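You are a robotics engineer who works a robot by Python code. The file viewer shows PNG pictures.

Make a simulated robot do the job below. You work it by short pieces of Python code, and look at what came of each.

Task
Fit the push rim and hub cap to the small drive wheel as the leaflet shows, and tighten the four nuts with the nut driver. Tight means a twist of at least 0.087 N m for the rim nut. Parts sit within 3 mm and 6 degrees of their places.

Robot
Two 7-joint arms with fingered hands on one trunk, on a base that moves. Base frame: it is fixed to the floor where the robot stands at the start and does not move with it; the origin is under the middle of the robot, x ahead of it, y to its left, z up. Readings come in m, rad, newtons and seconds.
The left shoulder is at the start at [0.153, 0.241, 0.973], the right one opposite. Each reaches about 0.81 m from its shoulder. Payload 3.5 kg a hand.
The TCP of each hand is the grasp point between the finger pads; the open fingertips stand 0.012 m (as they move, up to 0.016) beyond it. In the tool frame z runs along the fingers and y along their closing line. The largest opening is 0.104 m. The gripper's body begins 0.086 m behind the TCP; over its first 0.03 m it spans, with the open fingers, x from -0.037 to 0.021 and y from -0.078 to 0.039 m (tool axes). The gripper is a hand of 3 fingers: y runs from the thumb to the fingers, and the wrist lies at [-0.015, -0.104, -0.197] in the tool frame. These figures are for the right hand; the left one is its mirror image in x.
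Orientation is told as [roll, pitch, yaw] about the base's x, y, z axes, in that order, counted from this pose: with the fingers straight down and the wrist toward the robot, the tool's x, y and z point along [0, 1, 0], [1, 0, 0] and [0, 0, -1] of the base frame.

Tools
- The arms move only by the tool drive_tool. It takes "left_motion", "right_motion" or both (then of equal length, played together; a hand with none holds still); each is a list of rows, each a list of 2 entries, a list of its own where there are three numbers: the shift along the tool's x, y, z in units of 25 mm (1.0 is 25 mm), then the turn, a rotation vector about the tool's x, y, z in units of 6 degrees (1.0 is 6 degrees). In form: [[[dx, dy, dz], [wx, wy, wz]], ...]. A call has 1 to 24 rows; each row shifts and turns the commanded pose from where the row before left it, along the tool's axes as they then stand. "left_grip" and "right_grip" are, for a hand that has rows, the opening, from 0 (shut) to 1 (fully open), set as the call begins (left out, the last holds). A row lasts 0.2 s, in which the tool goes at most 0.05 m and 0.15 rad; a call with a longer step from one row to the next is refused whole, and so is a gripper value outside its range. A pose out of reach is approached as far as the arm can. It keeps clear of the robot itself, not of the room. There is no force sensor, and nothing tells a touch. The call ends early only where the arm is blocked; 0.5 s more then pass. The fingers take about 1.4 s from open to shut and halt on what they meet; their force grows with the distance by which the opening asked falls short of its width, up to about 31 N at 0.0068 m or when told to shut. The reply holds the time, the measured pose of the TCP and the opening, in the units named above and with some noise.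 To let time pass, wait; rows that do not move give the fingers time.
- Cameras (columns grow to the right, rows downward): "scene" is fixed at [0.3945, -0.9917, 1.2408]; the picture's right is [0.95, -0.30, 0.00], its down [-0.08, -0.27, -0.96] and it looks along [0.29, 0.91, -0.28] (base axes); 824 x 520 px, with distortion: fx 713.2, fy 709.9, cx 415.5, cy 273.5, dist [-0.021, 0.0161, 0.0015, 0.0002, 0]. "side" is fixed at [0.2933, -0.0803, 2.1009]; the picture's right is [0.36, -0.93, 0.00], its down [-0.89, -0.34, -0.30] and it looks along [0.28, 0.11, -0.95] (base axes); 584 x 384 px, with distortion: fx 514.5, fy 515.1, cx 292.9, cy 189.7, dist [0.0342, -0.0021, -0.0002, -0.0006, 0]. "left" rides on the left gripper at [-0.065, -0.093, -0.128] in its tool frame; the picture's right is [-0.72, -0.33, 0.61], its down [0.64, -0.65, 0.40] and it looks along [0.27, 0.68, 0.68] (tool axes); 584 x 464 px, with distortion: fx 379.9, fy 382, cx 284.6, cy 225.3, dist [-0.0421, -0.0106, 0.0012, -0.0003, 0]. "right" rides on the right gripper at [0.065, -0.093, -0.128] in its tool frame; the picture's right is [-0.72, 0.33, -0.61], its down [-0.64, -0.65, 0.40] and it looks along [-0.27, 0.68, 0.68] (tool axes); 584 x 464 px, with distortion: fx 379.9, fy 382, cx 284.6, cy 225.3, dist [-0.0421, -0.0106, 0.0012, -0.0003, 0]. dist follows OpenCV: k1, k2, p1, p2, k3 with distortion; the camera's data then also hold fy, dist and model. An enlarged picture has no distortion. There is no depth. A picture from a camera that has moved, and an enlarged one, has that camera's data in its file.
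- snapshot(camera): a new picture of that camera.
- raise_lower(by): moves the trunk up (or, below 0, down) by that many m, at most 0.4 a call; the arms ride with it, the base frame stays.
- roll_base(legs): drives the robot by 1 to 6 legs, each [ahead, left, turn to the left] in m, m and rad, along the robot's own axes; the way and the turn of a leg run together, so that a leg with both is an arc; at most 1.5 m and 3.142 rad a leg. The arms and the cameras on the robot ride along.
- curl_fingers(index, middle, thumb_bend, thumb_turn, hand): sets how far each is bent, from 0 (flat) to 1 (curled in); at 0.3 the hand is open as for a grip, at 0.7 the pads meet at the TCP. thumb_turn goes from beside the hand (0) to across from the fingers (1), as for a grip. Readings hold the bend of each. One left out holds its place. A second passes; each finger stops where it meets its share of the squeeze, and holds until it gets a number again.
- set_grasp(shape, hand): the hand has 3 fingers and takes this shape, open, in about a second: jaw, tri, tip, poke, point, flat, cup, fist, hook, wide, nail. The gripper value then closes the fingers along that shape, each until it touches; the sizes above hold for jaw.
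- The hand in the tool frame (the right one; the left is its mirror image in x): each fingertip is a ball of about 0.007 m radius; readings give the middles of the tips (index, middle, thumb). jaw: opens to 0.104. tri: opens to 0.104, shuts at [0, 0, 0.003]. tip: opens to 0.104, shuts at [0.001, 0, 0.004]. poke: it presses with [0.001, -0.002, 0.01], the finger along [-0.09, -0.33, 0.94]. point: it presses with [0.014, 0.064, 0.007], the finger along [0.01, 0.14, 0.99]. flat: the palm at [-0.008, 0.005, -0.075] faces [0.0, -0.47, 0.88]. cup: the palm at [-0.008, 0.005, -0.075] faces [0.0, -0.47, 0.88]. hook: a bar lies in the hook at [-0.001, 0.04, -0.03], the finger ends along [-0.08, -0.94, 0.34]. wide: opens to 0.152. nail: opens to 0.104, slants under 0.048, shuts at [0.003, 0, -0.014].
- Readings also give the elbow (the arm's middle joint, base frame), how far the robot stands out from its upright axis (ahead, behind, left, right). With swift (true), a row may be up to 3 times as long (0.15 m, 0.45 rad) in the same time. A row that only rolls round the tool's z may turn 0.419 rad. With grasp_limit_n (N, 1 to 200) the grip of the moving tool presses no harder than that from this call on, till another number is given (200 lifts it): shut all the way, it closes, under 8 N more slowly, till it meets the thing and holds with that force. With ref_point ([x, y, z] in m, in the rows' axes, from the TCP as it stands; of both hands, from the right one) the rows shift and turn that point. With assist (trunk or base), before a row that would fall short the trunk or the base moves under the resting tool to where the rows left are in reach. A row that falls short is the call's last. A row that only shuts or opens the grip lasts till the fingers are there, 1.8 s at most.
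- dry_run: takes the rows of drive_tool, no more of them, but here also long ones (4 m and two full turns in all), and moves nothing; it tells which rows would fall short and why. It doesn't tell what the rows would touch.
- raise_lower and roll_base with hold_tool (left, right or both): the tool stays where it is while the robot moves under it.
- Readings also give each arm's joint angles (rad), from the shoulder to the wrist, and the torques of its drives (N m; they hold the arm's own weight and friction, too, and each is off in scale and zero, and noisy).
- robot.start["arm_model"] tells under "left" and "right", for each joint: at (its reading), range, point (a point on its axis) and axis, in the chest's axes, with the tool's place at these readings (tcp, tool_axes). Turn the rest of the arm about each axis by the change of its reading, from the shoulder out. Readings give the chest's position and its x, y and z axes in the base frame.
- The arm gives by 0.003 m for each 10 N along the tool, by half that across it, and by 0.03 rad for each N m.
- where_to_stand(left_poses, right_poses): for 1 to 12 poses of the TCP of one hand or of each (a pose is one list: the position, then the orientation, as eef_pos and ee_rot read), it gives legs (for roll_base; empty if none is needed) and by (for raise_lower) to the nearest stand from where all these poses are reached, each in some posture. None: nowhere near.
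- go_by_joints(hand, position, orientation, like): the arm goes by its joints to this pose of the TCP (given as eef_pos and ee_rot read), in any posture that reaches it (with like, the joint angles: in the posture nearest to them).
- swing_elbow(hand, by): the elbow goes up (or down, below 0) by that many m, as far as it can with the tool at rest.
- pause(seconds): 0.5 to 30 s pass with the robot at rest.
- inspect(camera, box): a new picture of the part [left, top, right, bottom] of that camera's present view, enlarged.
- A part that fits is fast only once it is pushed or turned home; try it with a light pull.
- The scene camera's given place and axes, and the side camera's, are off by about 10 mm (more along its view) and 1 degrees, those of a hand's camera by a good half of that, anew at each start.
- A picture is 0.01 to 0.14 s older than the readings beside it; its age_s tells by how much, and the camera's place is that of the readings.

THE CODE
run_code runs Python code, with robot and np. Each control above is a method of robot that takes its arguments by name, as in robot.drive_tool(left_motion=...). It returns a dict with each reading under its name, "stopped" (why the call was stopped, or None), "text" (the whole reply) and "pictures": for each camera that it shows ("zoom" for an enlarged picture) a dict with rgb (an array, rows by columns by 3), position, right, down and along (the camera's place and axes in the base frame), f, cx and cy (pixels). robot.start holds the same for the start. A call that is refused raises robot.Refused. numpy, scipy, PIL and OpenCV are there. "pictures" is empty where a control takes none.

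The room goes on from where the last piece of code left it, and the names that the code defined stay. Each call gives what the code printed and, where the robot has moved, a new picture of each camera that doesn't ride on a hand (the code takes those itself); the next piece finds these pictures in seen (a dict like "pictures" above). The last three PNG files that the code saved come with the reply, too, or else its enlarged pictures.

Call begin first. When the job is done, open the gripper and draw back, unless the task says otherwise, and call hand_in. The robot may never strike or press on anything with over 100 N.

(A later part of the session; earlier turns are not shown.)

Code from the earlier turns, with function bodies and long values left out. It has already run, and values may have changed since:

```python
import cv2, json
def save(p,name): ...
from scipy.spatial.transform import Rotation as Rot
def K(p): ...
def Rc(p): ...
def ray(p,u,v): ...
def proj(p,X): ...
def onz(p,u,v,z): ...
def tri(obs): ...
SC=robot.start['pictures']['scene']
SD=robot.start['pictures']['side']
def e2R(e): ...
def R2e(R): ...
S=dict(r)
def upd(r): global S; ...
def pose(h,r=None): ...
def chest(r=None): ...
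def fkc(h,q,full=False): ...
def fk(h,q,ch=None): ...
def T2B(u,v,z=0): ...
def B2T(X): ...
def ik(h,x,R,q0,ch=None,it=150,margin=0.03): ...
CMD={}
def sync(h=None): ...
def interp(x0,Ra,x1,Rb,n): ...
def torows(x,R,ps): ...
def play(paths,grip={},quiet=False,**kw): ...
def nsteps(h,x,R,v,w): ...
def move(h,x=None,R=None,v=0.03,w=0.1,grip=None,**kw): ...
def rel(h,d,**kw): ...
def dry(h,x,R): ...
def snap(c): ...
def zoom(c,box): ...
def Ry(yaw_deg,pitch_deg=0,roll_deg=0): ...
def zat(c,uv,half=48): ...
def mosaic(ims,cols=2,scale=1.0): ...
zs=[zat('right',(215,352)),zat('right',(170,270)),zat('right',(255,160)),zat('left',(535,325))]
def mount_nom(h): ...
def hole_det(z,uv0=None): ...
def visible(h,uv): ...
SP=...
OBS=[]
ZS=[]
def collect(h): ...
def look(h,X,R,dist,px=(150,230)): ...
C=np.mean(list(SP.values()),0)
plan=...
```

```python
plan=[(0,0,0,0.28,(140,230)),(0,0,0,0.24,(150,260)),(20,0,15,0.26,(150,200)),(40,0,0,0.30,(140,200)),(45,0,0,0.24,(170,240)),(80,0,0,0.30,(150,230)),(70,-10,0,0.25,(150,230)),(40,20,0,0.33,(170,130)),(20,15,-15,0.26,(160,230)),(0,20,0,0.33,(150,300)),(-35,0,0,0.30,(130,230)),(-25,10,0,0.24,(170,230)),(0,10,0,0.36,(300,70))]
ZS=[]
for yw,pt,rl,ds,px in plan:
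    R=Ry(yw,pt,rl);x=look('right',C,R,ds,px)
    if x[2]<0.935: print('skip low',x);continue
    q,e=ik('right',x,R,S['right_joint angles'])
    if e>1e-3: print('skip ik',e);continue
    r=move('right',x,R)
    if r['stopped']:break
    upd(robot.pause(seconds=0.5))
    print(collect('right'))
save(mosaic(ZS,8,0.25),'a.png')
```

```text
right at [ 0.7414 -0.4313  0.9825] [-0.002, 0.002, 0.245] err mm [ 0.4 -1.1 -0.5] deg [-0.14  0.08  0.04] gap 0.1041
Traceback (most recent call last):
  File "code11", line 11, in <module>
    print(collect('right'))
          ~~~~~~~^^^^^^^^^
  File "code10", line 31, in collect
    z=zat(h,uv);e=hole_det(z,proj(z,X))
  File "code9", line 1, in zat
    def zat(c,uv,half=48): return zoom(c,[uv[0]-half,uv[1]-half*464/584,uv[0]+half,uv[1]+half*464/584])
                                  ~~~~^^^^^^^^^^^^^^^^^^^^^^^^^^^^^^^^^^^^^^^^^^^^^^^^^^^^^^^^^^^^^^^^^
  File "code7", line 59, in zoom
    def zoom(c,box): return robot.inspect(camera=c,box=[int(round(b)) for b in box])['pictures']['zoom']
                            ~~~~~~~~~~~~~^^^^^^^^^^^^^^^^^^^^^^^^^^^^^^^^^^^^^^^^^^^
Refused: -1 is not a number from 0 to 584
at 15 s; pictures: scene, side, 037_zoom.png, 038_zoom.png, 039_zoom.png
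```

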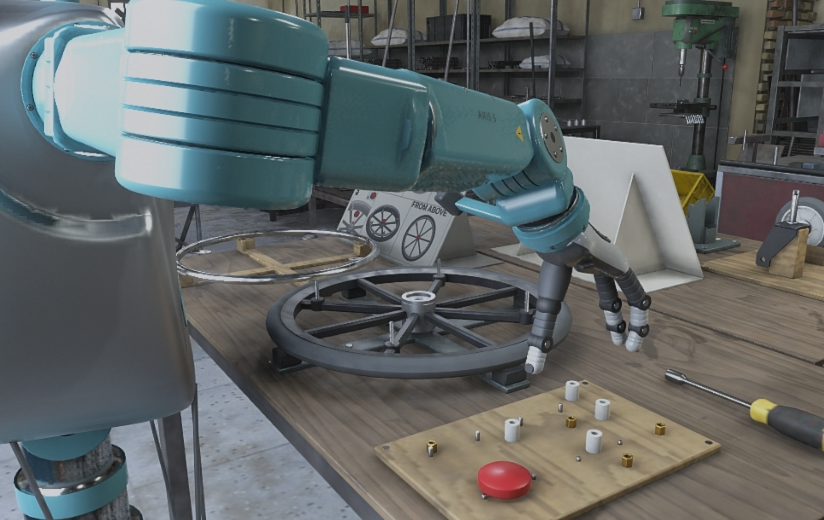

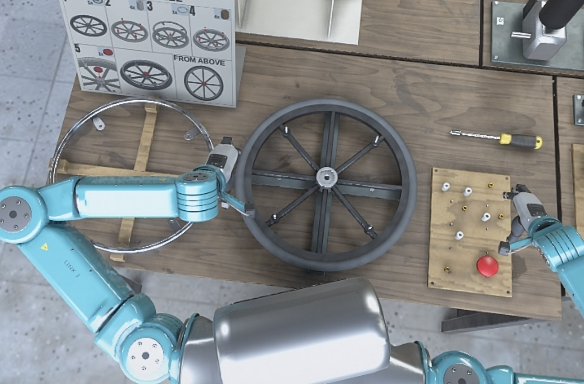

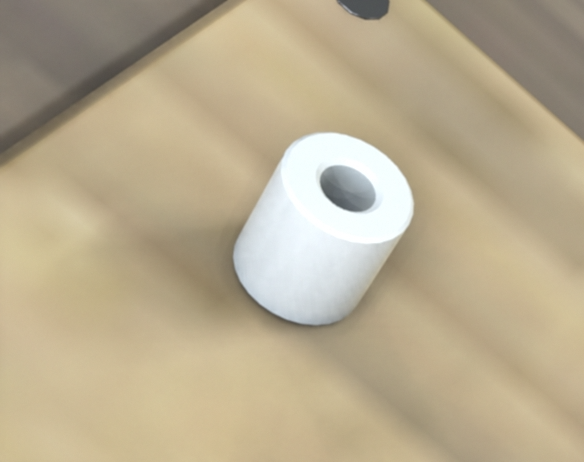

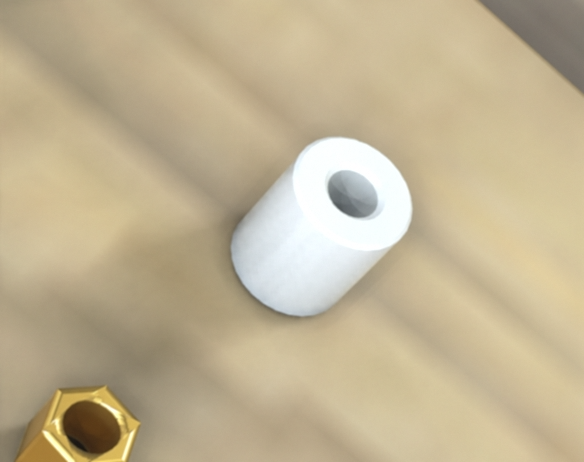

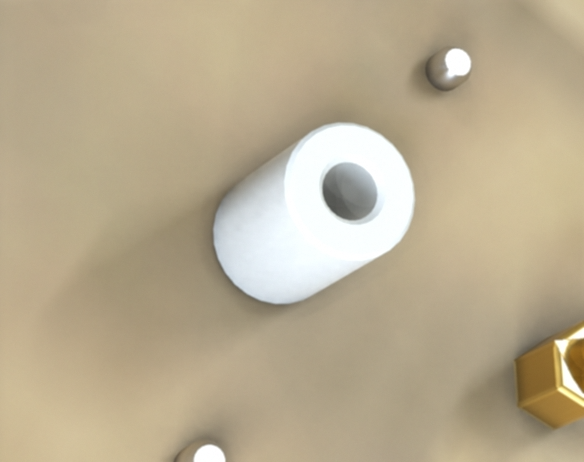

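```python
SZ={'left':(584,464),'right':(584,464),'scene':(824,520),'side':(584,384)}
def zat(c,uv,half=48):
    W,H=SZ[c];hv=half*H/W
    u=np.clip(uv[0],half,W-half);v=np.clip(uv[1],hv,H-hv)
    return zoom(c,[u-half,v-hv,u+half,v+hv])
def runplan(h,plan,C,zmin=0.935):
  for yw,pt,rl,ds,px in plan:
    R=Ry(yw,pt,rl);x=look(h,C,R,ds,px)
    if x[2]<zmin: print('skip low',x);continue
    q,e=ik(h,x,R,S[h+'_joint angles'])
    if e>1e-3: print('skip ik',e);continue
    r=move(h,x,R)
    if r['stopped']:break
    upd(robot.pause(seconds=0.5))
    print(collect(h))
ZS=[]
runplan('right',plan[1:],C)
save(mosaic(ZS,8,0.25),'a.png')
```

```text
right at [ 0.7635 -0.4105  0.9531] [-0.002, 0.004, 0.243] err mm [-2.4 -2.6 -0.1] deg [-0.17  0.19 -0.08] gap 0.1041
['sp1', 'sp2', 'sp3', 'sp4?']
skip low [ 0.7795 -0.4627  0.9341]
right at [ 0.7944 -0.4619  0.9916] [0.002, -0.003, 0.942] err mm [0.3 0.6 0.8] deg [ 0.21 -0.01 -0.03] gap 0.1041
['sp1', 'sp2', 'sp3', 'sp4']
right at [ 0.7974 -0.4111  0.9482] [0.0, 0.001, 1.03] err mm [-0.1 -0.9  3.3] deg [-0.05  0.03  0.01] gap 0.1041
['sp1', 'sp2', 'sp3', 'sp4']
right at [ 0.8389 -0.4169  0.997 ] [-0.002, -0.004, 1.643] err mm [ 0.6 -0.7 -0.8] deg [ 0.24 -0.1   0.14] gap 0.1041
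['sp1', 'sp2', 'sp3', 'sp4']
right at [ 0.8318 -0.4145  0.9473] [-0.002, -0.175, 1.468] err mm [ 2.7 -0.4 -0. ] deg [ 0.01 -0.12  0.09] gap 0.1041
['sp1', 'sp2', 'sp3', 'sp4']
right at [ 0.8002 -0.4875  1.0191] [-0.006, 0.348, 0.942] err mm [-0.3  0.   1.3] deg [-0.14 -0.3   0.09] gap 0.1041
['sp1', 'sp2', 'sp3', 'sp4']
right at [ 0.7771 -0.3892  0.982 ] [-0.263, 0.258, 0.593] err mm [1.5 1.6 0.5] deg [ 0.07 -0.22 -0.01] gap 0.1041
['sp1', 'sp2', 'sp3', 'sp4']
right at [ 0.801  -0.3735  1.048 ] [-0.003, 0.346, 0.245] err mm [ 1.8 -0.9  2.8] deg [-0.11 -0.21  0.1 ] gap 0.1041
['sp1', 'sp2', 'sp3', 'sp4']
right at [ 0.6984 -0.3997  1.0041] [0.003, -0.004, -0.361] err mm [ 2.2 -0.   1.8] deg [ 0.08 -0.28  0.32] gap 0.1041
['sp1', 'sp2', 'sp3', 'sp4']
right at [ 0.7414 -0.4019  0.9488] [0.001, 0.169, -0.19] err mm [ 2.2 -1.1  0.4] deg [-0.   -0.32  0.1 ] gap 0.1041
['sp1', 'sp2', 'sp3', 'sp4']
right at [ 0.5767 -0.4611  0.9438] [0.003, 0.173, 0.25] err mm [ 0.4 -1.9 -1.5] deg [ 0.19 -0.04  0.29] gap 0.1041
['sp2', 'sp3', 'sp4']
at 38 s; pictures: scene, side, a.png
```

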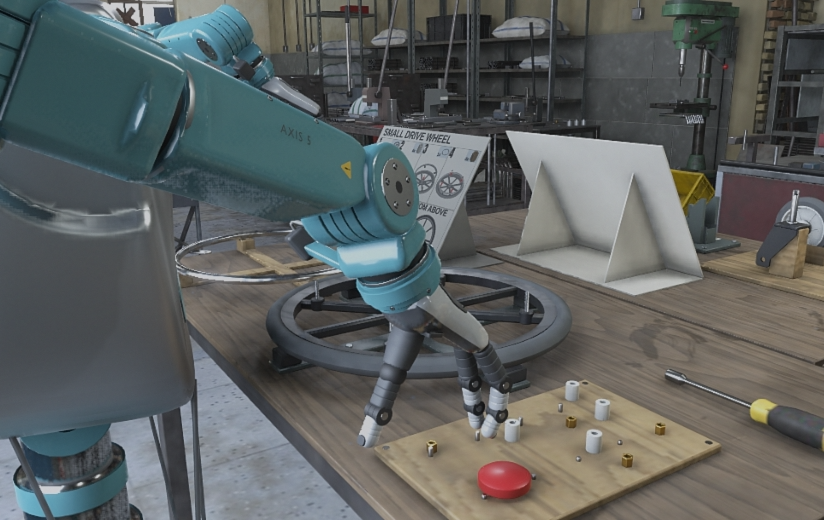

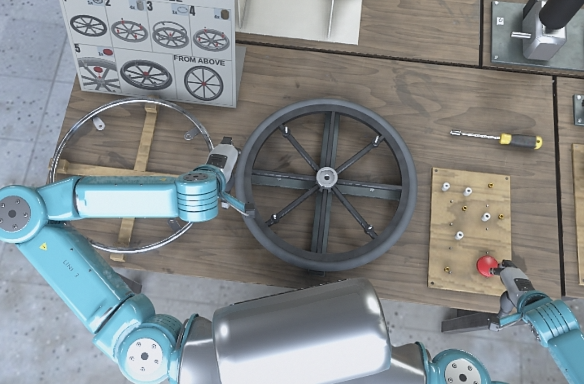

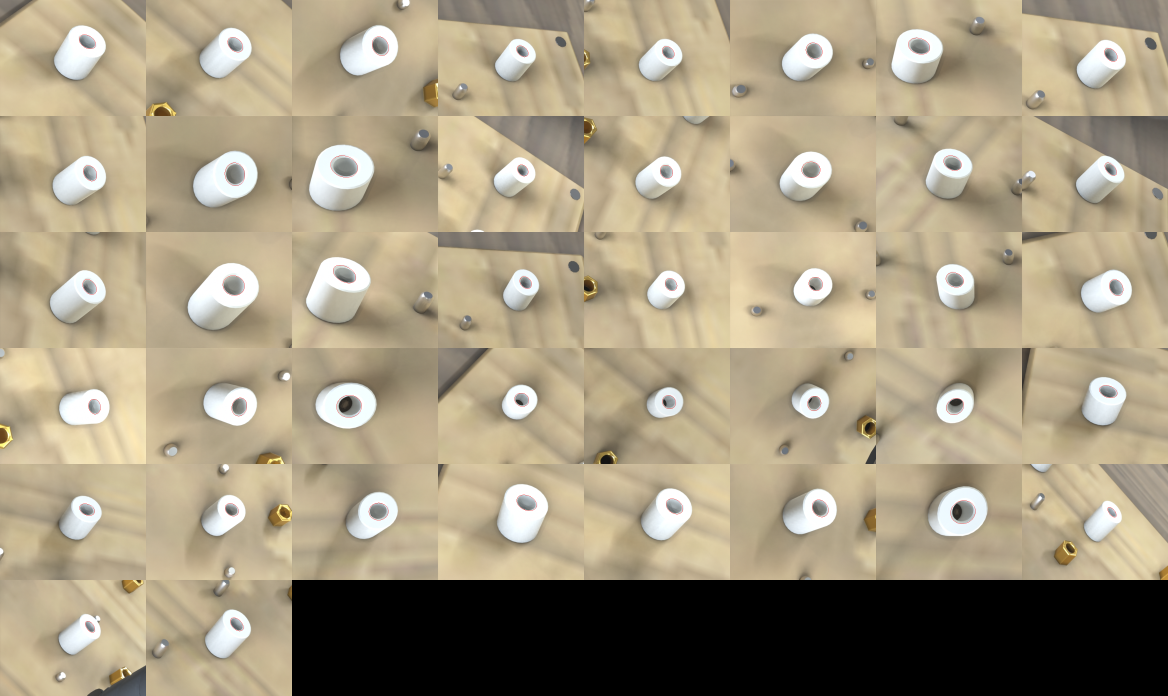

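```python
from scipy.optimize import least_squares
CAL={c:np.zeros(6) for c in SZ}
def corr(p,c,cal=None):
    cal=CAL[c] if cal is None else cal
    q=dict(p);R=Rc(p);q['position']=np.array(p['position'])+R@cal[:3];R=R@Rot.from_rotvec(cal[3:]).as_matrix()
    q['right'],q['down'],q['along']=R.T;return q
def bundle(OBS,cams,P0):
    keys=list(P0)
    def res(x):
        out=[]
        for h,k,z,uv,e in OBS:
            cal=x[6*cams.index(h):][:6] if h in cams else CAL[h]
            q=corr(z,h,cal);X=x[6*len(cams)+3*keys.index(k):][:3]
            c=(X-q['position'])@Rc(q)
            out+=list((np.array([c[0]/c[2]*z['f']+z['cx'],c[1]/c[2]*z['f']+z['cy']])-uv)/z['f']*c[2]*1e3)
        pr=[x[6*i:6*i+6]/np.array([.01]*3+[.02]*3)*0.3 for i in range(len(cams))]
        return np.r_[out,np.concatenate(pr)]
    s=least_squares(res,np.r_[np.concatenate([CAL[c] for c in cams]),np.concatenate([P0[k] for k in keys])],loss='soft_l1',f_scale=0.4,x_scale=1e-3)
    rr=res(s.x)[:2*len(OBS)].reshape(-1,2);cov=np.linalg.inv(s.jac.T@s.jac)*rr.var()
    print('rms mm',rr.std(),'sd',np.sqrt(np.diag(cov))[:6*len(cams)+3])
    return {c:s.x[6*i:6*i+6] for i,c in enumerate(cams)},{k:s.x[6*len(cams)+3*i:][:3] for i,k in enumerate(keys)},rr
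c,P,rr=bundle(OBS,['right'],SP);print(c,P);print(rr.round(2).T)
for i in range(4):
    upd(robot.pause(seconds=0.5));x,R=pose('right');print(((x-CMD['right'][0])*1e3).round(1),np.degrees(Rot.from_matrix(R@CMD['right'][1].T).as_rotvec()).round(2))
```

```text
rms mm 0.7355817333216159 sd [0.0014 0.0015 0.0012 0.0047 0.0041 0.0029 0.0006 0.0005 0.0013]
{'right': array([-0.0017,  0.0016,  0.0051, -0.0013, -0.0023, -0.0057])} {'sp1': array([ 0.8137, -0.299 ,  0.8781]), 'sp2': array([ 0.8206, -0.354 ,  0.8779]), 'sp3': array([ 0.7729, -0.4134,  0.8782]), 'sp4': array([ 0.7032, -0.3641,  0.8785])}
[[-0.35 -0.44 -0.59 -0.38  0.74  0.65  0.56  1.6   1.18  1.09  1.26  1.13  1.33  1.52  0.28  0.09  0.33  0.68 -0.06 -0.06  0.15  0.15 -0.75 -0.69
  -0.19 -0.01 -0.65 -0.73 -0.85 -0.77 -1.66 -1.72 -1.93 -2.16  0.29  0.06  0.01  0.39 -0.2  -0.26 -0.16 -0.17 -0.12 -0.13 -0.13  0.01  0.38  0.16
   0.43]
 [-0.15 -0.05  0.12  0.29 -0.31 -0.17  0.01  1.58  1.47  1.2   0.03  0.22  0.26  0.49 -1.23 -1.18 -1.31 -0.91  0.38  0.49  0.31  0.26 -0.32 -0.29
  -0.43 -0.17  0.4   0.58  0.45  0.37 -0.88 -0.66 -0.48 -0.24  0.14 -0.1  -0.23  0.   -0.85 -0.7  -0.36 -0.11  0.6   0.62  0.89  1.18 -0.27 -0.1
  -0.09]]
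[ 0.5 -2.1 -1.5] [0.05 0.04 0.2 ]
[ 0.5 -2.  -1.5] [0.05 0.04 0.2 ]
[ 0.5 -2.  -1.5] [0.05 0.04 0.2 ]
[ 0.5 -2.1 -1.5] [0.05 0.04 0.2 ]
at 40 s; pictures: scene, side
```

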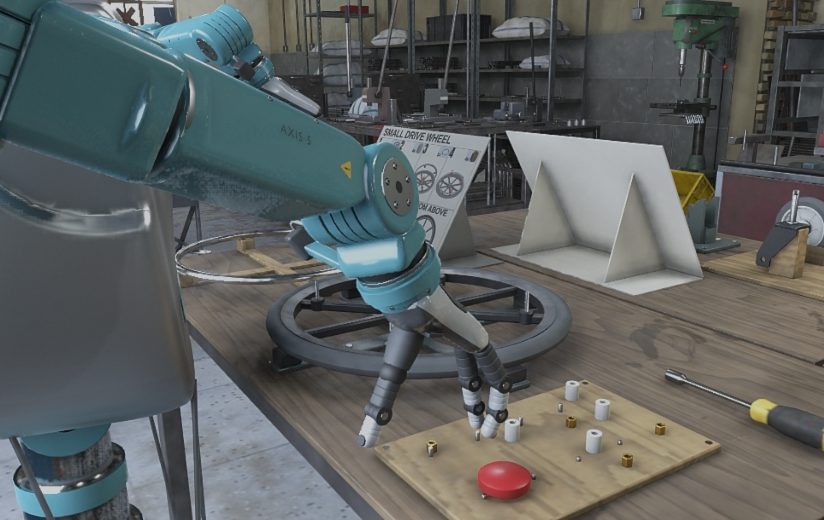

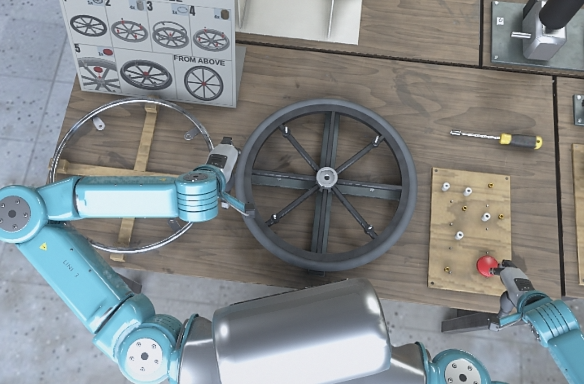

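```python
CAL['right']=c['right'];SP=P
for h,k,z,uv,e in OBS[:4]:
    q=corr(z,h);d=((SP[k]-q['position'])@Rc(q))[2];print(k,'hole dia',np.array(e[1])/z['f']*d*1e3)
def grip(h,g,n=1,**kw): return play({h:[CMD[h]]*n},{h:g},quiet=True,**kw)
move('right',T2B(0.52,-0.52,0.98),Ry(0))
ims=[]
for sh in['tri','tip','nail']:
    upd(robot.set_grasp(shape=sh,hand='right'));grip('right',0.15)
    print(sh,S['right_finger_gap'],S['right_fingertips'],S['right_bend'])
    ims.append(zat('scene',proj(SC,pose('right')[0]+[0,0,0.02]),90)); ims.append(zat('right',(270,290),130))
save(mosaic(ims,2,0.8),'a.png')
```

```text
sp1 hole dia [5.8218 7.9442]
sp2 hole dia [5.7733 7.3598]
sp3 hole dia [6.335 7.396]
sp4 hole dia [7.7    8.4867]
right at [ 0.5906 -0.4401  0.9525] [-0.001, 0.132, 0.245] err mm [-39.8 -61.3 -27.5] deg [-1.89  7.32  0.04] gap 0.1041
tri 0.0149 [[0.0093, 0.0134, 0.0039], [-0.0086, 0.0137, 0.0039], [0.0001, -0.0134, 0.0023]] [0.65, 0.64, 0.64, 1.0]
tip 0.0151 [[0.0015, 0.012, 0.0029], [-0.009, -0.004, -0.048], [0.0002, -0.0154, 0.0028]] [0.66, 0.93, 0.64, 1.0]
nail 0.0145 [[0.0027, 0.0136, -0.0128], [-0.0089, -0.0031, -0.0472], [0.0027, -0.0159, -0.0152]] [0.73, 0.93, 0.5, 1.0]
at 50 s; pictures: scene, side, a.png
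```

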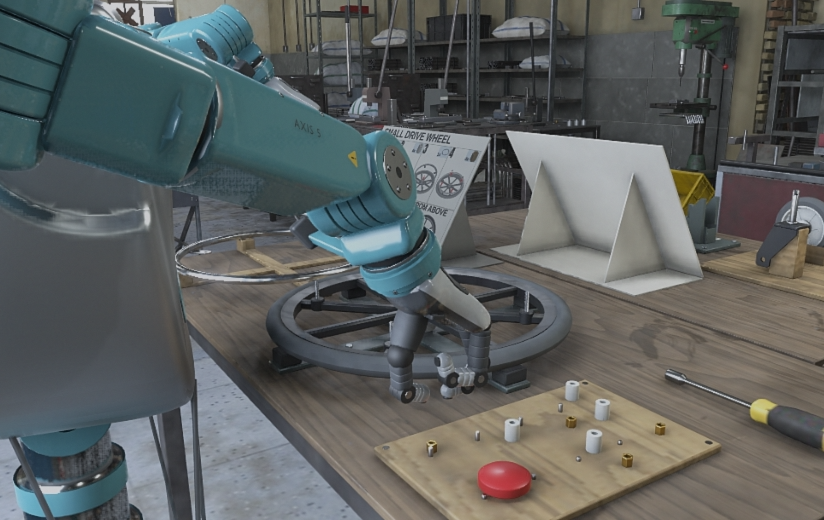

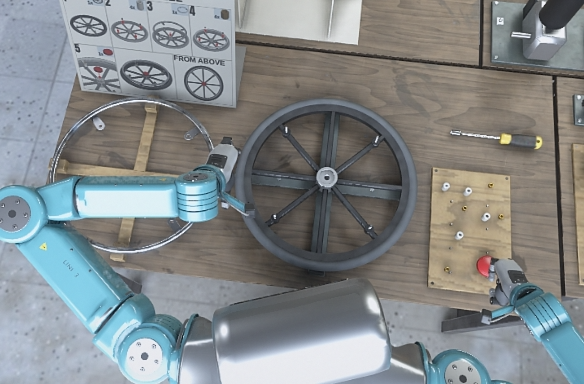

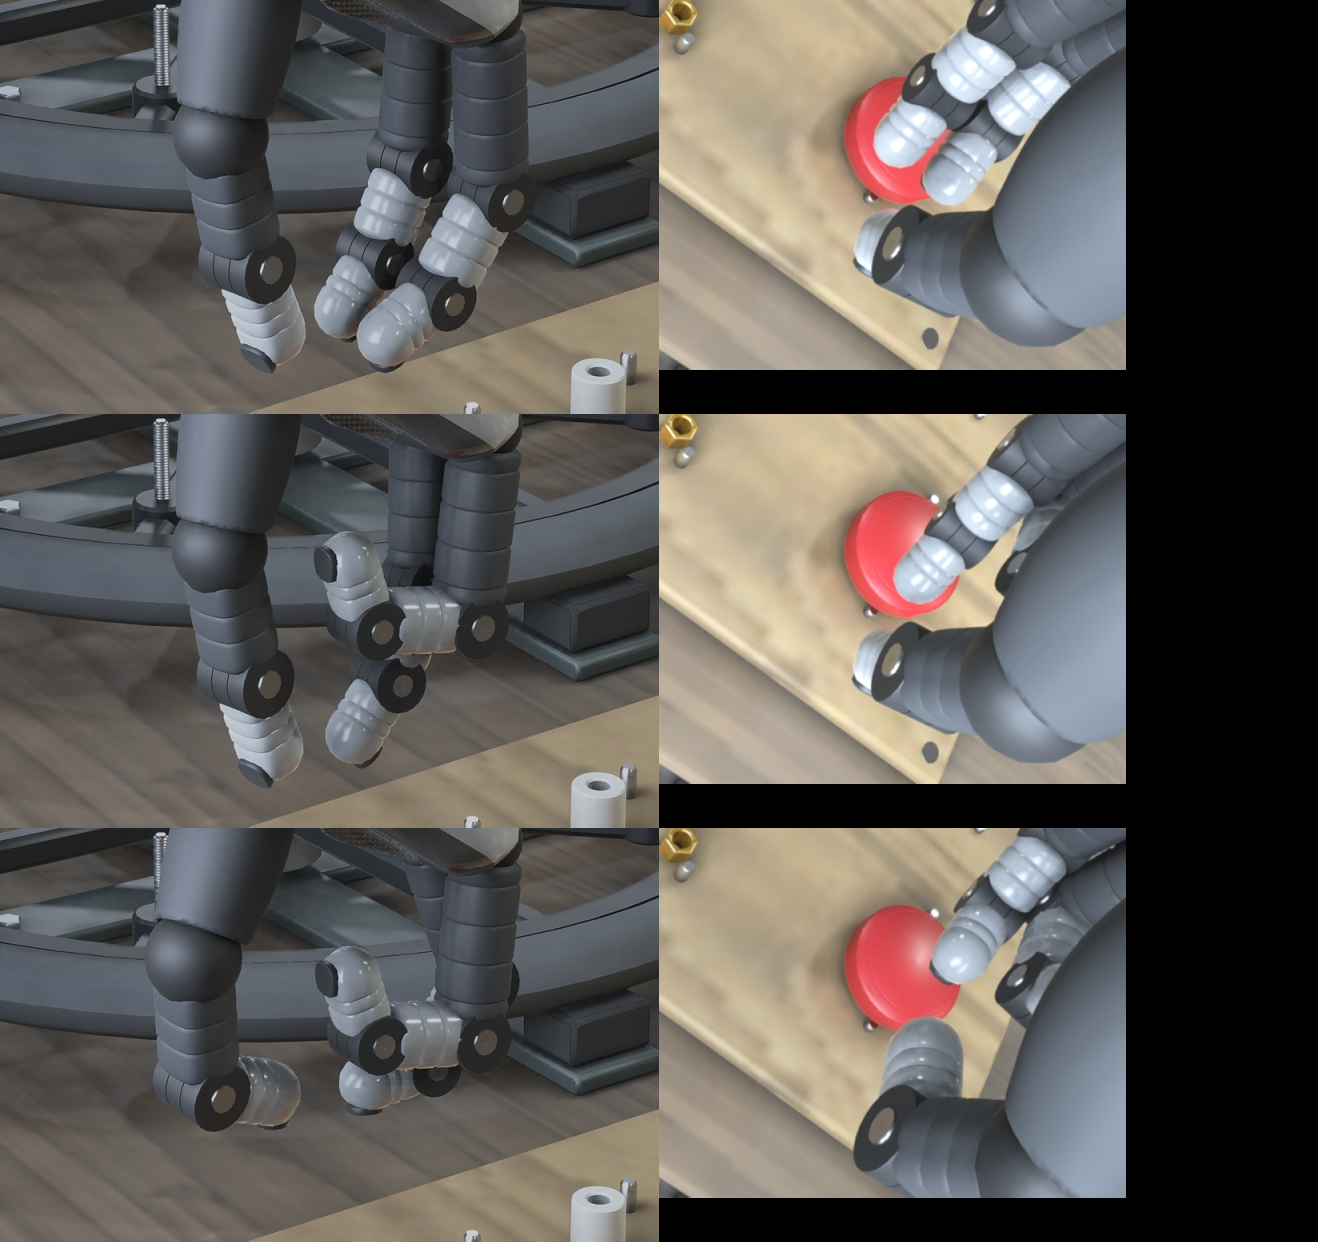

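```python
print(S['text'])
def play(paths,grip={},quiet=False,**kw):
    n=len(next(iter(paths.values())));r=None
    for i in range(0,n,24):
        a={}
        for h,ps in paths.items():
            a[h+'_motion']=torows(*CMD[h],ps[i:i+24])
            if h in grip and i==0:a[h+'_grip']=float(grip[h])
        r=upd(robot.drive_tool(**a,**kw))
        for h,ps in paths.items(): CMD[h]=ps[i:i+24][-1]
        big=any(np.linalg.norm(pose(h)[0]-CMD[h][0])>0.012 or Rot.from_matrix(pose(h)[1].T@CMD[h][1]).magnitude()>0.06 for h in paths)
        extra=[l for l in r['text'].split('\n') if not l.startswith(('left_','right_','time_s','trunk travel','robot x','stands out','chest ','left joints allow','right joints allow'))]
        if extra: print('NOTE',extra)
        if r['stopped'] or big:
            print('STOPPED',r['stopped'],'big',big,{h:((pose(h)[0]-CMD[h][0])*1e3).round(1) for h in paths});sync()
            raise RuntimeError('motion stopped')
    if not quiet:
        for h in paths:
            x,R=pose(h);print(h,'at',x,S[h+'_ee_rot'],'err mm',((x-CMD[h][0])*1e3).round(1),'deg',np.degrees(Rot.from_matrix(R@CMD[h][1].T).as_rotvec()).round(2),'gap',S[h+'_finger_gap'])
    return r
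sync('right')
upd(robot.set_grasp(shape='tri',hand='right'))
rel('right',[0.02,0,0.02])
move('right',T2B(0.60,-0.54,0.97),Ry(0))
print(S['text'])
```

```text
time_s: 49.5
left_eef_pos: [0.5771, 0.1668, 1.1022]
left_ee_rot: [-0.006, -0.001, 0.242]
left_finger_gap: 0.1037
left_shape: jaw
left_bend: [0.3, 0.3, 0.3, 0.97]
left_fingertips: [[-0.0054, 0.0581, 0.0028], [0.0113, 0.0588, 0.0042], [0.0003, -0.0592, 0.0022]]
left_joint angles: [1.927, 0.99, -1.562, 2.442, 1.185, -1.525, 1.464]
left_joint torques: [8.72, -1.54, 5.5, -0.92, -0.55, 0.17, 0.06]
left_elbow: [0.3492, 0.4044, 1.281]
right_eef_pos: [0.5901, -0.4405, 0.9525]
right_ee_rot: [0.0, 0.13, 0.245]
right_finger_gap: 0.0145
right_shape: nail
right_bend: [0.73, 0.93, 0.5, 1.0]
right_fingertips: [[0.0027, 0.0136, -0.0128], [-0.0089, -0.0031, -0.0472], [0.0027, -0.0159, -0.0152]]
right_joint angles: [1.408, 2.03, -1.724, 2.508, 0.983, -0.813, 0.686]
right_joint torques: [0.0, 2.72, 4.03, 1.47, -0.14, 0.33, -0.02]
right_elbow: [0.3081, -0.6344, 1.2571]
right joints allow a turn about the tool's z of: [0.0, -3.84]
trunk travel left (down, up): [-0.327, 0.427]
robot x, y, heading: [0.2279, -0.1128, 0.242]
stands out: [0.481, 0.24, 0.538, 0.588]
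chest position: [0.266, -0.105, 1.2367]
chest axes: [[0.9654, 0.239, -0.1046], [-0.2403, 0.9707, 0.0], [0.1015, 0.0251, 0.9945]]
right at [ 0.6103 -0.4421  0.9728] [0.0, 0.132, 0.245] err mm [ 0.2 -1.6  0.3] deg [-0.03  0.11 -0.  ] gap 0.1028
right at [ 0.7157 -0.3793  0.97  ] [0.004, 0.006, 0.244] err mm [ 2.9 -0.5  0. ] deg [ 0.14  0.39 -0.02] gap 0.1028
time_s: 52.5
left_eef_pos: [0.577, 0.1658, 1.1002]
left_ee_rot: [-0.006, -0.001, 0.242]
left_finger_gap: 0.1037
left_shape: jaw
left_bend: [0.3, 0.3, 0.3, 0.97]
left_fingertips: [[-0.0054, 0.0581, 0.0028], [0.0113, 0.0588, 0.0042], [0.0003, -0.0592, 0.0022]]
left_joint angles: [1.943, 0.988, -1.55, 2.442, 1.206, -1.534, 1.461]
left_joint torques: [8.55, -1.34, 5.65, -1.14, -0.51, 0.17, 0.03]
left_elbow: [0.3498, 0.4081, 1.28]
right_eef_pos: [0.7157, -0.3793, 0.97]
right_ee_rot: [0.004, 0.006, 0.244]
right_finger_gap: 0.1028
right_shape: tri
right_bend: [0.31, 0.3, 0.33, 0.97]
right_fingertips: [[0.0084, 0.0573, 0.0029], [-0.0096, 0.0591, 0.0039], [0.0001, -0.0606, 0.0016]]
right_joint angles: [1.419, 1.606, -1.55, 2.285, 0.927, -0.925, 0.899]
right_joint torques: [3.92, 3.21, 4.94, 1.13, -0.36, 0.42, 0.04]
right_elbow: [0.4351, -0.6209, 1.2232]
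right joints allow a turn about the tool's z of: [2.094, -3.665]
trunk travel left (down, up): [-0.327, 0.427]
robot x, y, heading: [0.2279, -0.1128, 0.242]
stands out: [0.484, 0.24, 0.538, 0.608]
chest position: [0.2665, -0.1042, 1.2307]
chest axes: [[0.965, 0.2388, -0.1082], [-0.2402, 0.9707, 0.0001], [0.105, 0.0259, 0.9941]]
at 53 s; pictures: scene, side
```

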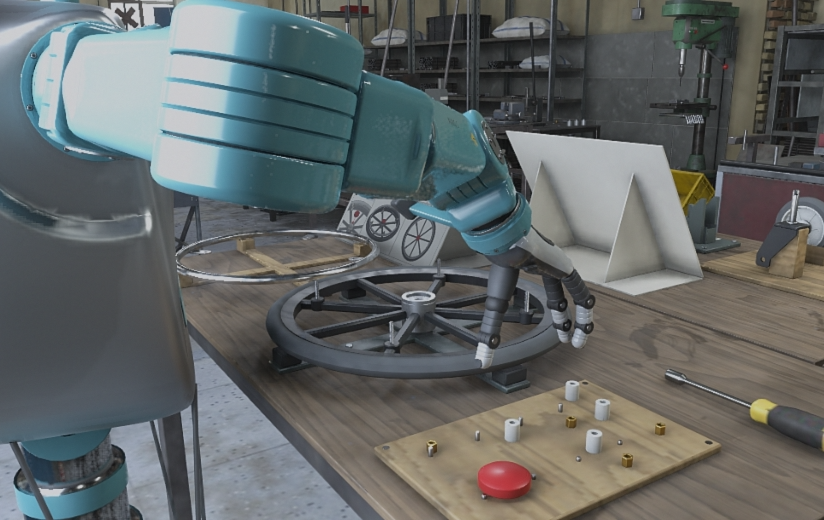

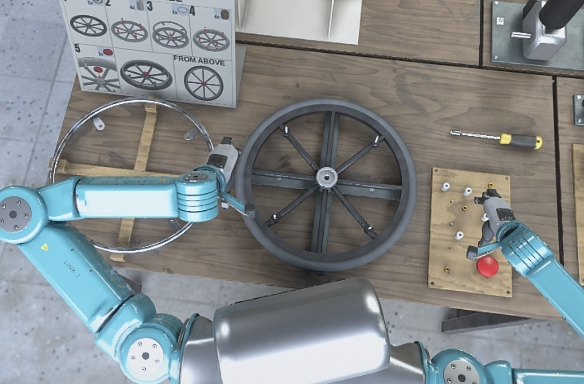

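```python
ST={'NR':np.array([0.6264,-0.1489,0.9165]),'FR':np.array([0.8509,-0.094,0.9199]),'FL':np.array([0.7904,0.1279,0.919]),'NL':np.array([0.566,0.073,0.918])}
for k in ST: ST[k]=ST[k]+[0.002,-0.002,0.006]
def cz(c,X,half=48,p=None):
    p=p or snap(c);z=zat(c,proj(corr(p,c),X),half);z['cam']=c;return z
def crop(z,X,s=140,k=2):
    uv=proj(corr(z,z['cam']),X);H,W=z['rgb'].shape[:2]
    u0=int(np.clip(round(uv[0]-s/2),0,W-s));v0=int(np.clip(round(uv[1]-s/2),0,H-s))
    q=dict(z);q['rgb']=cv2.resize(z['rgb'][v0:v0+s,u0:u0+s],None,fx=k,fy=k,interpolation=cv2.INTER_CUBIC)
    q['f']=z['f']*k;q['cx']=(z['cx']-u0+0.5)*k-0.5;q['cy']=(z['cy']-v0+0.5)*k-0.5
    return q
move('left',T2B(0.60,0.20,1.12),Ry(0))
VZ=[]
def survey(h,x,R,pts):
    move(h,x,R);upd(robot.pause(seconds=0.5));p=snap(h)
    for k,X in pts.items():
        if visible(h,proj(corr(p,h),X)): z=crop(cz(h,X,p=p),X,150,2);z['key']=k;VZ.append(z)
rel('right',[0,0,0.04])
for k,yw,pt,ds in[('NR',20,0,0.22),('NR',70,0,0.24),('FR',70,0,0.24),('FR',10,0,0.22),('FL',30,0,0.24),('FL',70,0,0.24),('NL',70,0,0.24),('NL',40,10,0.24)]:
    R=Ry(yw,pt);x=look('right',ST[k],R,ds,(170,260));q,e=ik('right',x,R,S['right_joint angles']);print(k,B2T(x),round(e,4),q.round(2))
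```

```text
left at [0.5355 0.3371 1.1204] [-0.008, -0.001, 0.242] err mm [ 1.7 -2.1  0.4] deg [-0.43 -0.17 -0.13] gap 0.1037
right at [ 0.7141 -0.3792  1.0099] [0.004, 0.004, 0.247] err mm [ 1.3 -0.4 -0.1] deg [0.17 0.28 0.15] gap 0.1028
NR [ 0.5715 -0.3438  0.9835] 0.0104 [ 1.47  1.1  -1.56  2.48  0.81 -1.23  1.14]
NR [ 0.6015 -0.3377  1.0007] 0.0 [ 1.5   1.11 -1.47  2.14  1.62 -0.93 -0.25]
FR [ 0.8326 -0.3387  1.0041] 0.0001 [ 1.56  0.42 -1.36  0.76  1.9  -1.21 -0.99]
FR [ 0.7947 -0.3439  0.9869] 0.0 [ 1.51  0.7  -1.47  1.61  0.97 -1.1   0.84]
FL [ 0.7957 -0.1177  1.0032] 0.0001 [ 1.56  0.12 -1.47  1.2   1.06 -1.07  0.63]
FL [ 0.8276 -0.1088  1.0032] 0.0032 [ 1.61 -0.27 -1.29  0.16  1.77 -1.12 -0.93]
NL [ 0.5965 -0.1077  1.0022] 0.0 [ 1.54  0.37 -1.51  1.93  1.21 -1.02  0.39]
NL [ 0.5839 -0.1076  1.0058] 0.0 [ 1.55  0.21 -1.48  1.94  1.07 -1.43  1.02]
at 55 s; pictures: scene, side
```

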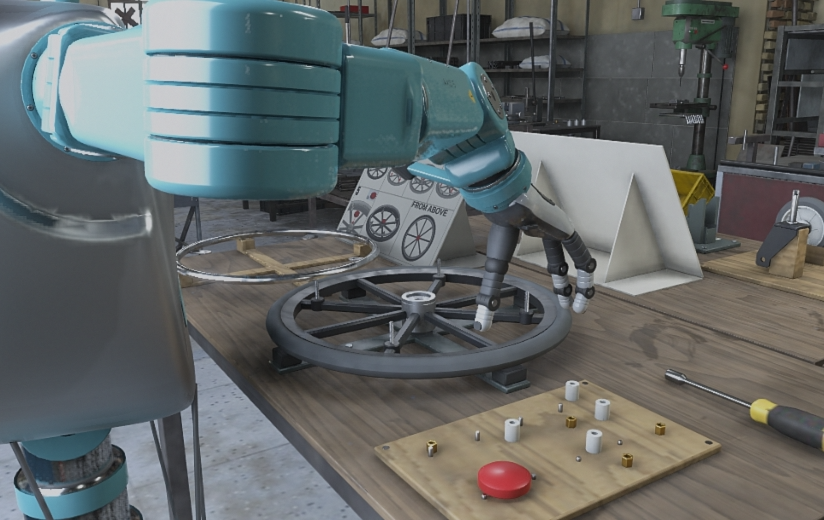

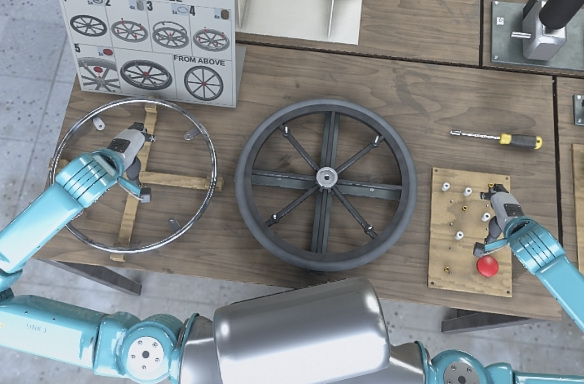

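```python
VZ=[]
for k,yw,pt,ds in[('NR',70,0,0.24),('FR',70,0,0.24),('FR',10,0,0.22),('FL',15,0,0.24),('FL',55,0,0.24),('NL',70,0,0.24),('NL',40,10,0.24),('NR',35,10,0.24)]:
    R=Ry(yw,pt);x=look('right',ST[k],R,ds,(170,260));q,e=ik('right',x,R,S['right_joint angles'])
    if e>1e-3: print('skip',k,yw);continue
    survey('right',x,R,ST)
def label(im,t):
    im=(im['rgb'] if isinstance(im,dict) else im).copy();cv2.putText(im,t,(4,16),cv2.FONT_HERSHEY_SIMPLEX,0.55,(255,255,0),1,cv2.LINE_AA);return im
def cross(im,uv,col=(255,0,0),s=9,g=3):
    u,v=[int(round(a*16)) for a in uv]
    for d in[(1,0),(-1,0),(0,1),(0,-1)]: cv2.line(im,(u+d[0]*g*16,v+d[1]*g*16),(u+d[0]*s*16,v+d[1]*s*16),col,1,cv2.LINE_AA,4)
    return im
print([z['key'] for z in VZ])
save(mosaic([cross(label(z,f"{i} {z['key']}"),(150,150)) for i,z in enumerate(VZ)],4),'a.png')
```

```text
right at [ 0.6666 -0.1838  1.0035] [0.002, 0.001, 1.47] err mm [ 1.3 -1.7  2.8] deg [-0.05  0.12  0.22] gap 0.1028
right at [ 0.889  -0.126   1.0042] [0.003, 0.0, 1.472] err mm [-0.8  1.2  0.1] deg [0.02 0.17 0.34] gap 0.1028
right at [ 0.8564 -0.1404  0.989 ] [0.004, -0.006, 0.419] err mm [2.1 1.  2.1] deg [ 0.35 -0.22  0.01] gap 0.1028
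right at [0.7909 0.078  1.0059] [0.002, 0.005, 0.507] err mm [2.9 0.2 2.7] deg [-0.04  0.31  0.05] gap 0.1028
right at [0.8209 0.0877 1.0041] [0.004, -0.004, 1.206] err mm [0.9 1.5 0.9] deg [0.3  0.13 0.1 ] gap 0.1028
right at [0.6067 0.0402 1.0029] [-0.002, 0.001, 1.466] err mm [1.8 0.4 0.7] deg [-0.07 -0.11 -0.  ] gap 0.1028
right at [0.5933 0.0386 1.0077] [0.0, 0.176, 0.943] err mm [0.7 1.8 1.9] deg [-0.07  0.05  0.03] gap 0.1028
right at [ 0.6498 -0.185   1.006 ] [0.002, 0.173, 0.859] err mm [-0.1  2.1  1.7] deg [0.14 0.03 0.2 ] gap 0.1028
['NR', 'NL', 'FR', 'FL', 'FR', 'FL', 'FL', 'NL', 'NL', 'NR']
at 77 s; pictures: scene, side, a.png
```

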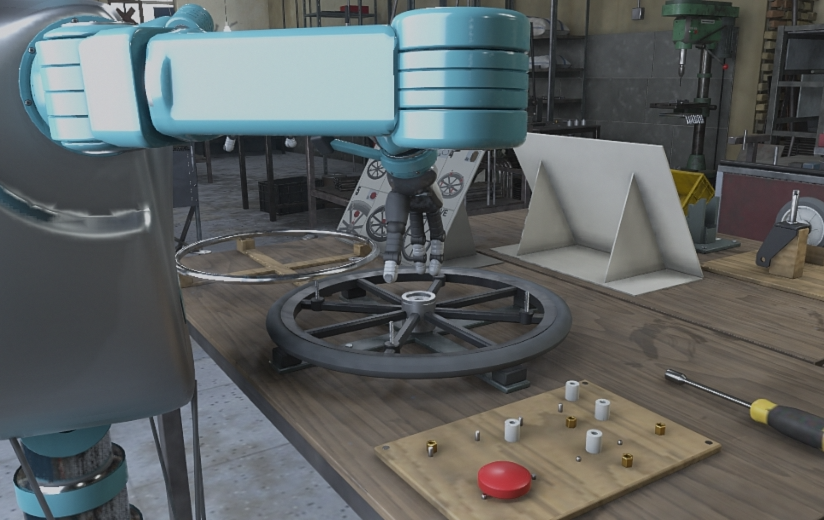

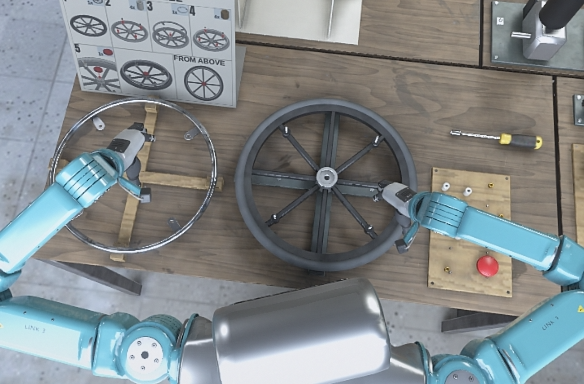

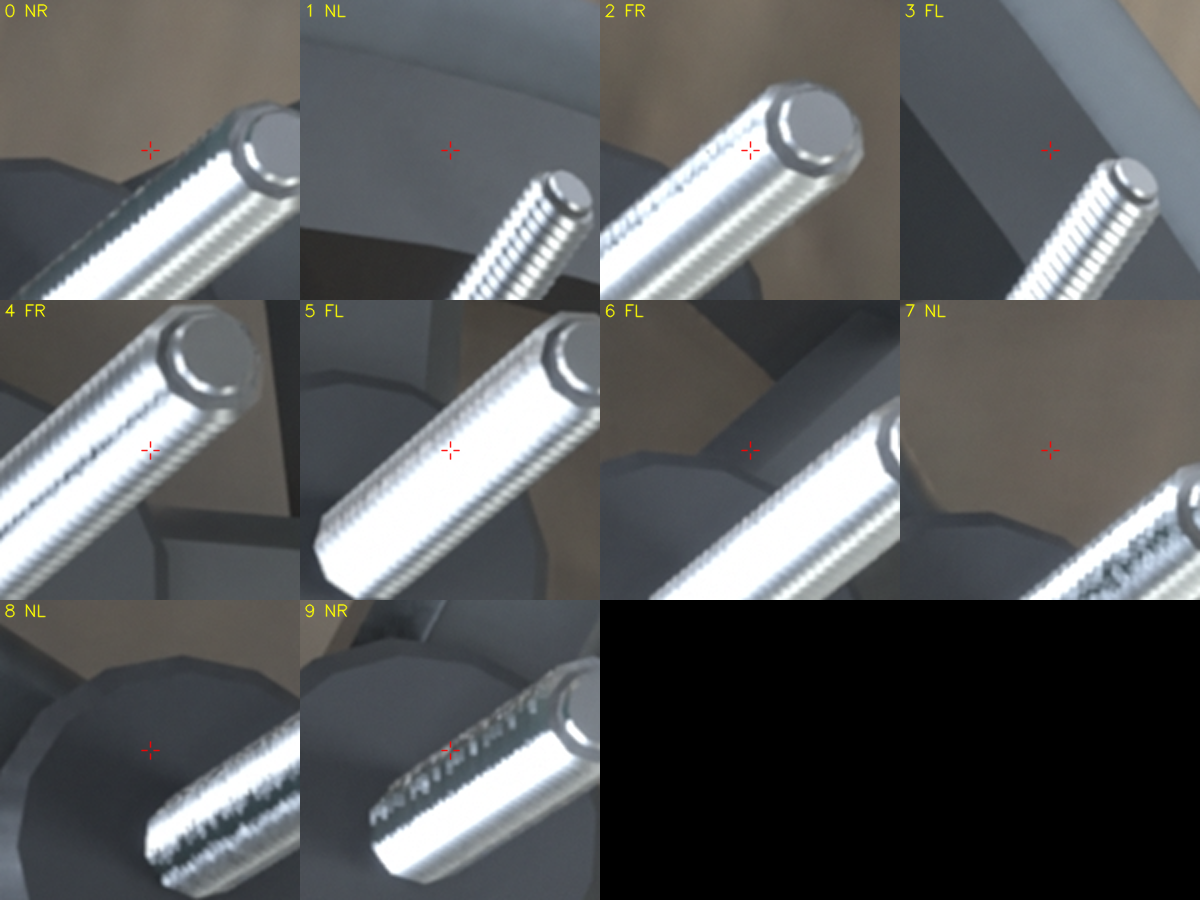

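```python
picks={0:(272,143),1:(268,190),2:(216,125),3:(235,180),4:(211,53),5:(290,55),9:(297,108)}
def addobs(z,key,uv): OBS.append((z['cam'],key,{a:b for a,b in z.items() if a!='rgb'},np.array(uv,float),None))
for i,uv in picks.items(): addobs(VZ[i],VZ[i]['key'],uv)
move('right',T2B(0.62,-0.72,1.05),Ry(10))
pix={'NR':(391,325),'FR':(527,293),'FL':(438,261),'NL':(316,282),'sp1':(572,385),'sp2':(602,403),'sp3':(594,434),'sp4':(512,423)}
FZ=[]
for k,uv in pix.items():
    z=zat('scene',uv,69);z['cam']='scene';z['key']=k
    FZ.append(crop(z,onz(SC,*uv,0.9),150,2))
pix={'NR':(370,227),'FR':(378,136),'FL':(286,128),'NL':(272,217),'sp1':(446,185),'sp2':(468,190),'sp3':(487,216),'sp4':(460,234)}
for k,uv in pix.items():
    z=zat('side',uv,48);z['cam']='side';z['key']=k
    FZ.append(crop(z,onz(SD,*uv,0.9),100,3))
save(mosaic([cross(label(z,f"{i} {z['key']}"),(150,150)) for i,z in enumerate(FZ)],4),'a.png')
```

```text
right at [ 0.7775 -0.5466  1.0487] [0.002, 0.004, 0.416] err mm [ 1.7  2.  -1.3] deg [ 0.01  0.26 -0.17] gap 0.1028
at 80 s; pictures: scene, side, a.png
```

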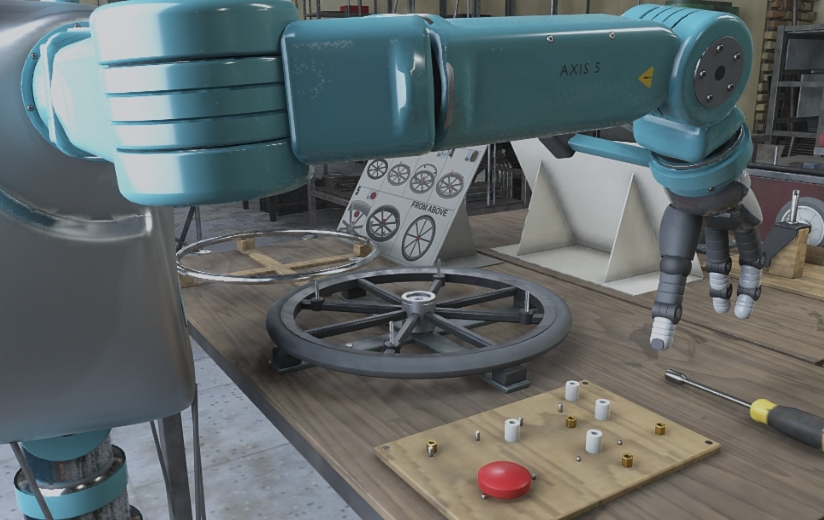

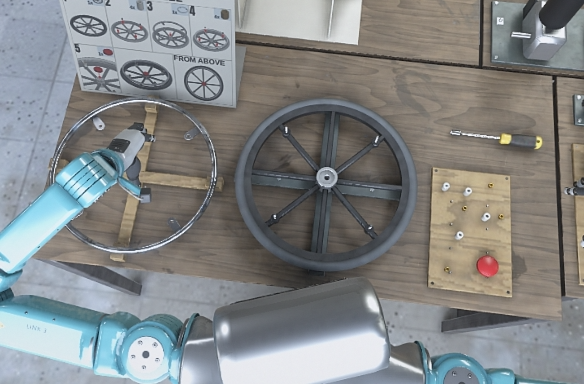

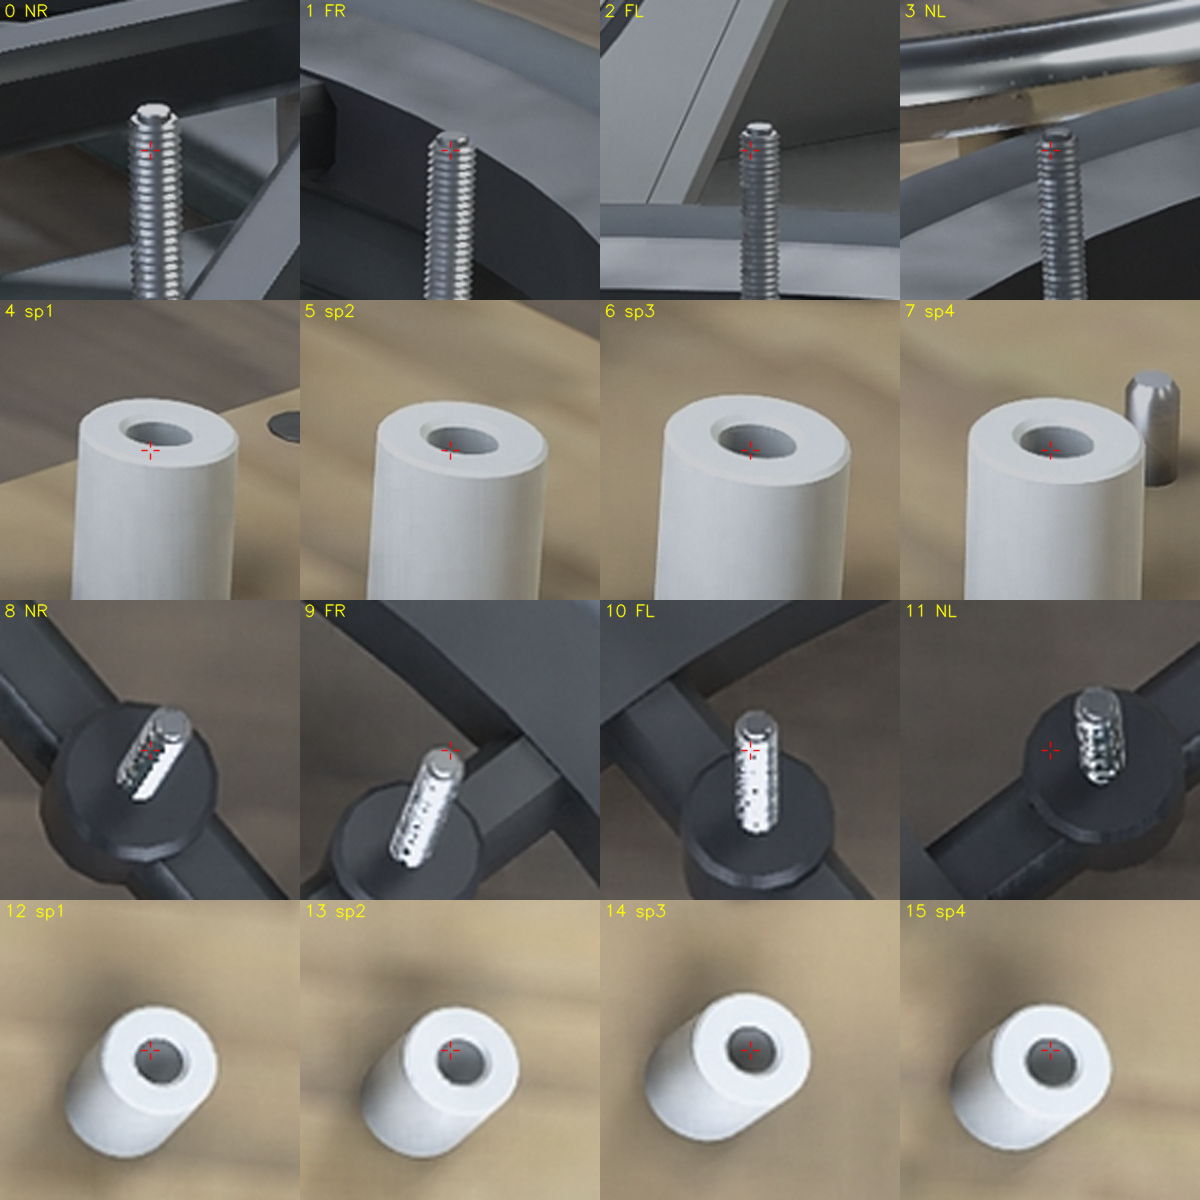

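```python
pk=[(153,109),(152,136),(159,127),(157,132),(158,131),(161,138),(157,139),(155,139),(171,125),(144,165),(156,124),(196,102),(160,160),(162,160),(152,149),(154,161)]
for z,uv in zip(FZ,pk): addobs(z,z['key'],uv)
def bundle(OBS,cams,P0,pri=None):
    keys=list(P0)
    Rs=[Rc(o[2]) for o in OBS]
    def res(x):
        out=[];dR={h:Rot.from_rotvec((x[6*cams.index(h):][:6] if h in cams else CAL[h])[3:]).as_matrix() for h in SZ}
        for (h,k,z,uv,e),R in zip(OBS,Rs):
            cal=x[6*cams.index(h):][:6] if h in cams else CAL[h]
            X=x[6*len(cams)+3*keys.index(k):][:3]
            c=(X-z['position']-R@cal[:3])@(R@dR[h])
            out+=list((np.array([c[0]/c[2]*z['f']+z['cx'],c[1]/c[2]*z['f']+z['cy']])-uv)/z['f']*c[2]*1e3*(4 if h in('scene','side') else 1))
        pr=[x[6*i:6*i+6]/np.array([.01]*3+[.02]*3)*(1 if cams[i] in('scene','side') else 2) for i in range(len(cams))]
        return np.r_[out,np.concatenate(pr)]
    s=least_squares(res,np.r_[np.concatenate([CAL[c] for c in cams]),np.concatenate([P0[k] for k in keys])],loss='soft_l1',f_scale=1.0,x_scale=1e-3)
    rr=res(s.x)[:2*len(OBS)].reshape(-1,2)
    print('rms mm',rr.std())
    return {c:s.x[6*i:6*i+6] for i,c in enumerate(cams)},{k:s.x[6*len(cams)+3*i:][:3] for i,k in enumerate(keys)},rr
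c,P,rr=bundle(OBS,['right','scene','side'],{**SP,**ST});print(c)
for k in P:print(k,P[k],B2T(P[k]))
print(rr[-23:].round(2).T)
ks=['NR','FR','FL','NL'];print([np.linalg.norm(P[ks[i]]-P[ks[(i+1)%4]]).round(4) for i in range(4)],np.linalg.norm(P['NR']-P['FL']),np.linalg.norm(P['FR']-P['NL']))
CAL.update(c)
def mmpx(z,X): q=corr(z,z['cam']);return ((X-q['position'])@Rc(q))[2]/z['f']*1e3
print('stud dia',52*mmpx(FZ[0],P['NR']),'spacer',186*mmpx(FZ[6],P['sp3']),115*mmpx(FZ[14],P['sp3']),'hole',48*mmpx(FZ[14],P['sp3']))
```

```text
rms mm 0.6420233420806181
{'right': array([-0.0021,  0.0023,  0.0052,  0.0008, -0.0006, -0.0036]), 'scene': array([-0.0019, -0.002 ,  0.0058,  0.0073,  0.0084,  0.0145]), 'side': array([-0.0027, -0.0037, -0.0083,  0.0016,  0.004 , -0.0019])}
sp1 [ 0.8138 -0.299   0.8782] [ 0.7173 -0.487   0.8782]
sp2 [ 0.8206 -0.3541  0.8781] [ 0.7106 -0.5421  0.8781]
sp3 [ 0.773  -0.4134  0.8781] [ 0.65   -0.5881  0.8781]
sp4 [ 0.7035 -0.3641  0.8784] [ 0.5945 -0.5234  0.8784]
NR [ 0.6325 -0.1509  0.9291] [ 0.5772 -0.2995  0.9291]
FR [ 0.8547 -0.095   0.9288] [ 0.8064 -0.299   0.9288]
FL [0.7994 0.1276 0.9284] [ 0.8065 -0.0696  0.9284]
NL [0.5772 0.0718 0.9285] [ 0.5774 -0.07    0.9285]
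[[ 0.19  0.08  0.03  0.63 -0.47 -0.23 -1.02 -0.26 -0.25  0.21  0.08 -0.24  0.25 -0.15  0.36  0.09  0.04 -0.   -0.05  0.12 -0.21  0.18 -0.19]
 [ 0.2   0.1   0.36 -0.27  1.61 -0.28  0.42  0.03  0.    0.01 -0.04  0.08 -0.07  0.11 -0.13 -0.38 -0.4   0.27  0.11 -0.17  0.23 -0.18  0.53]]
[np.float64(0.2291), np.float64(0.2294), np.float64(0.2291), np.float64(0.2295)] 0.3246615230310469 0.3238326463678262
stud dia 5.725590219314379 spacer 16.442407311925674 15.739560443075987 hole 6.569555663196933
at 80 s; pictures: none, as the robot has not moved
```

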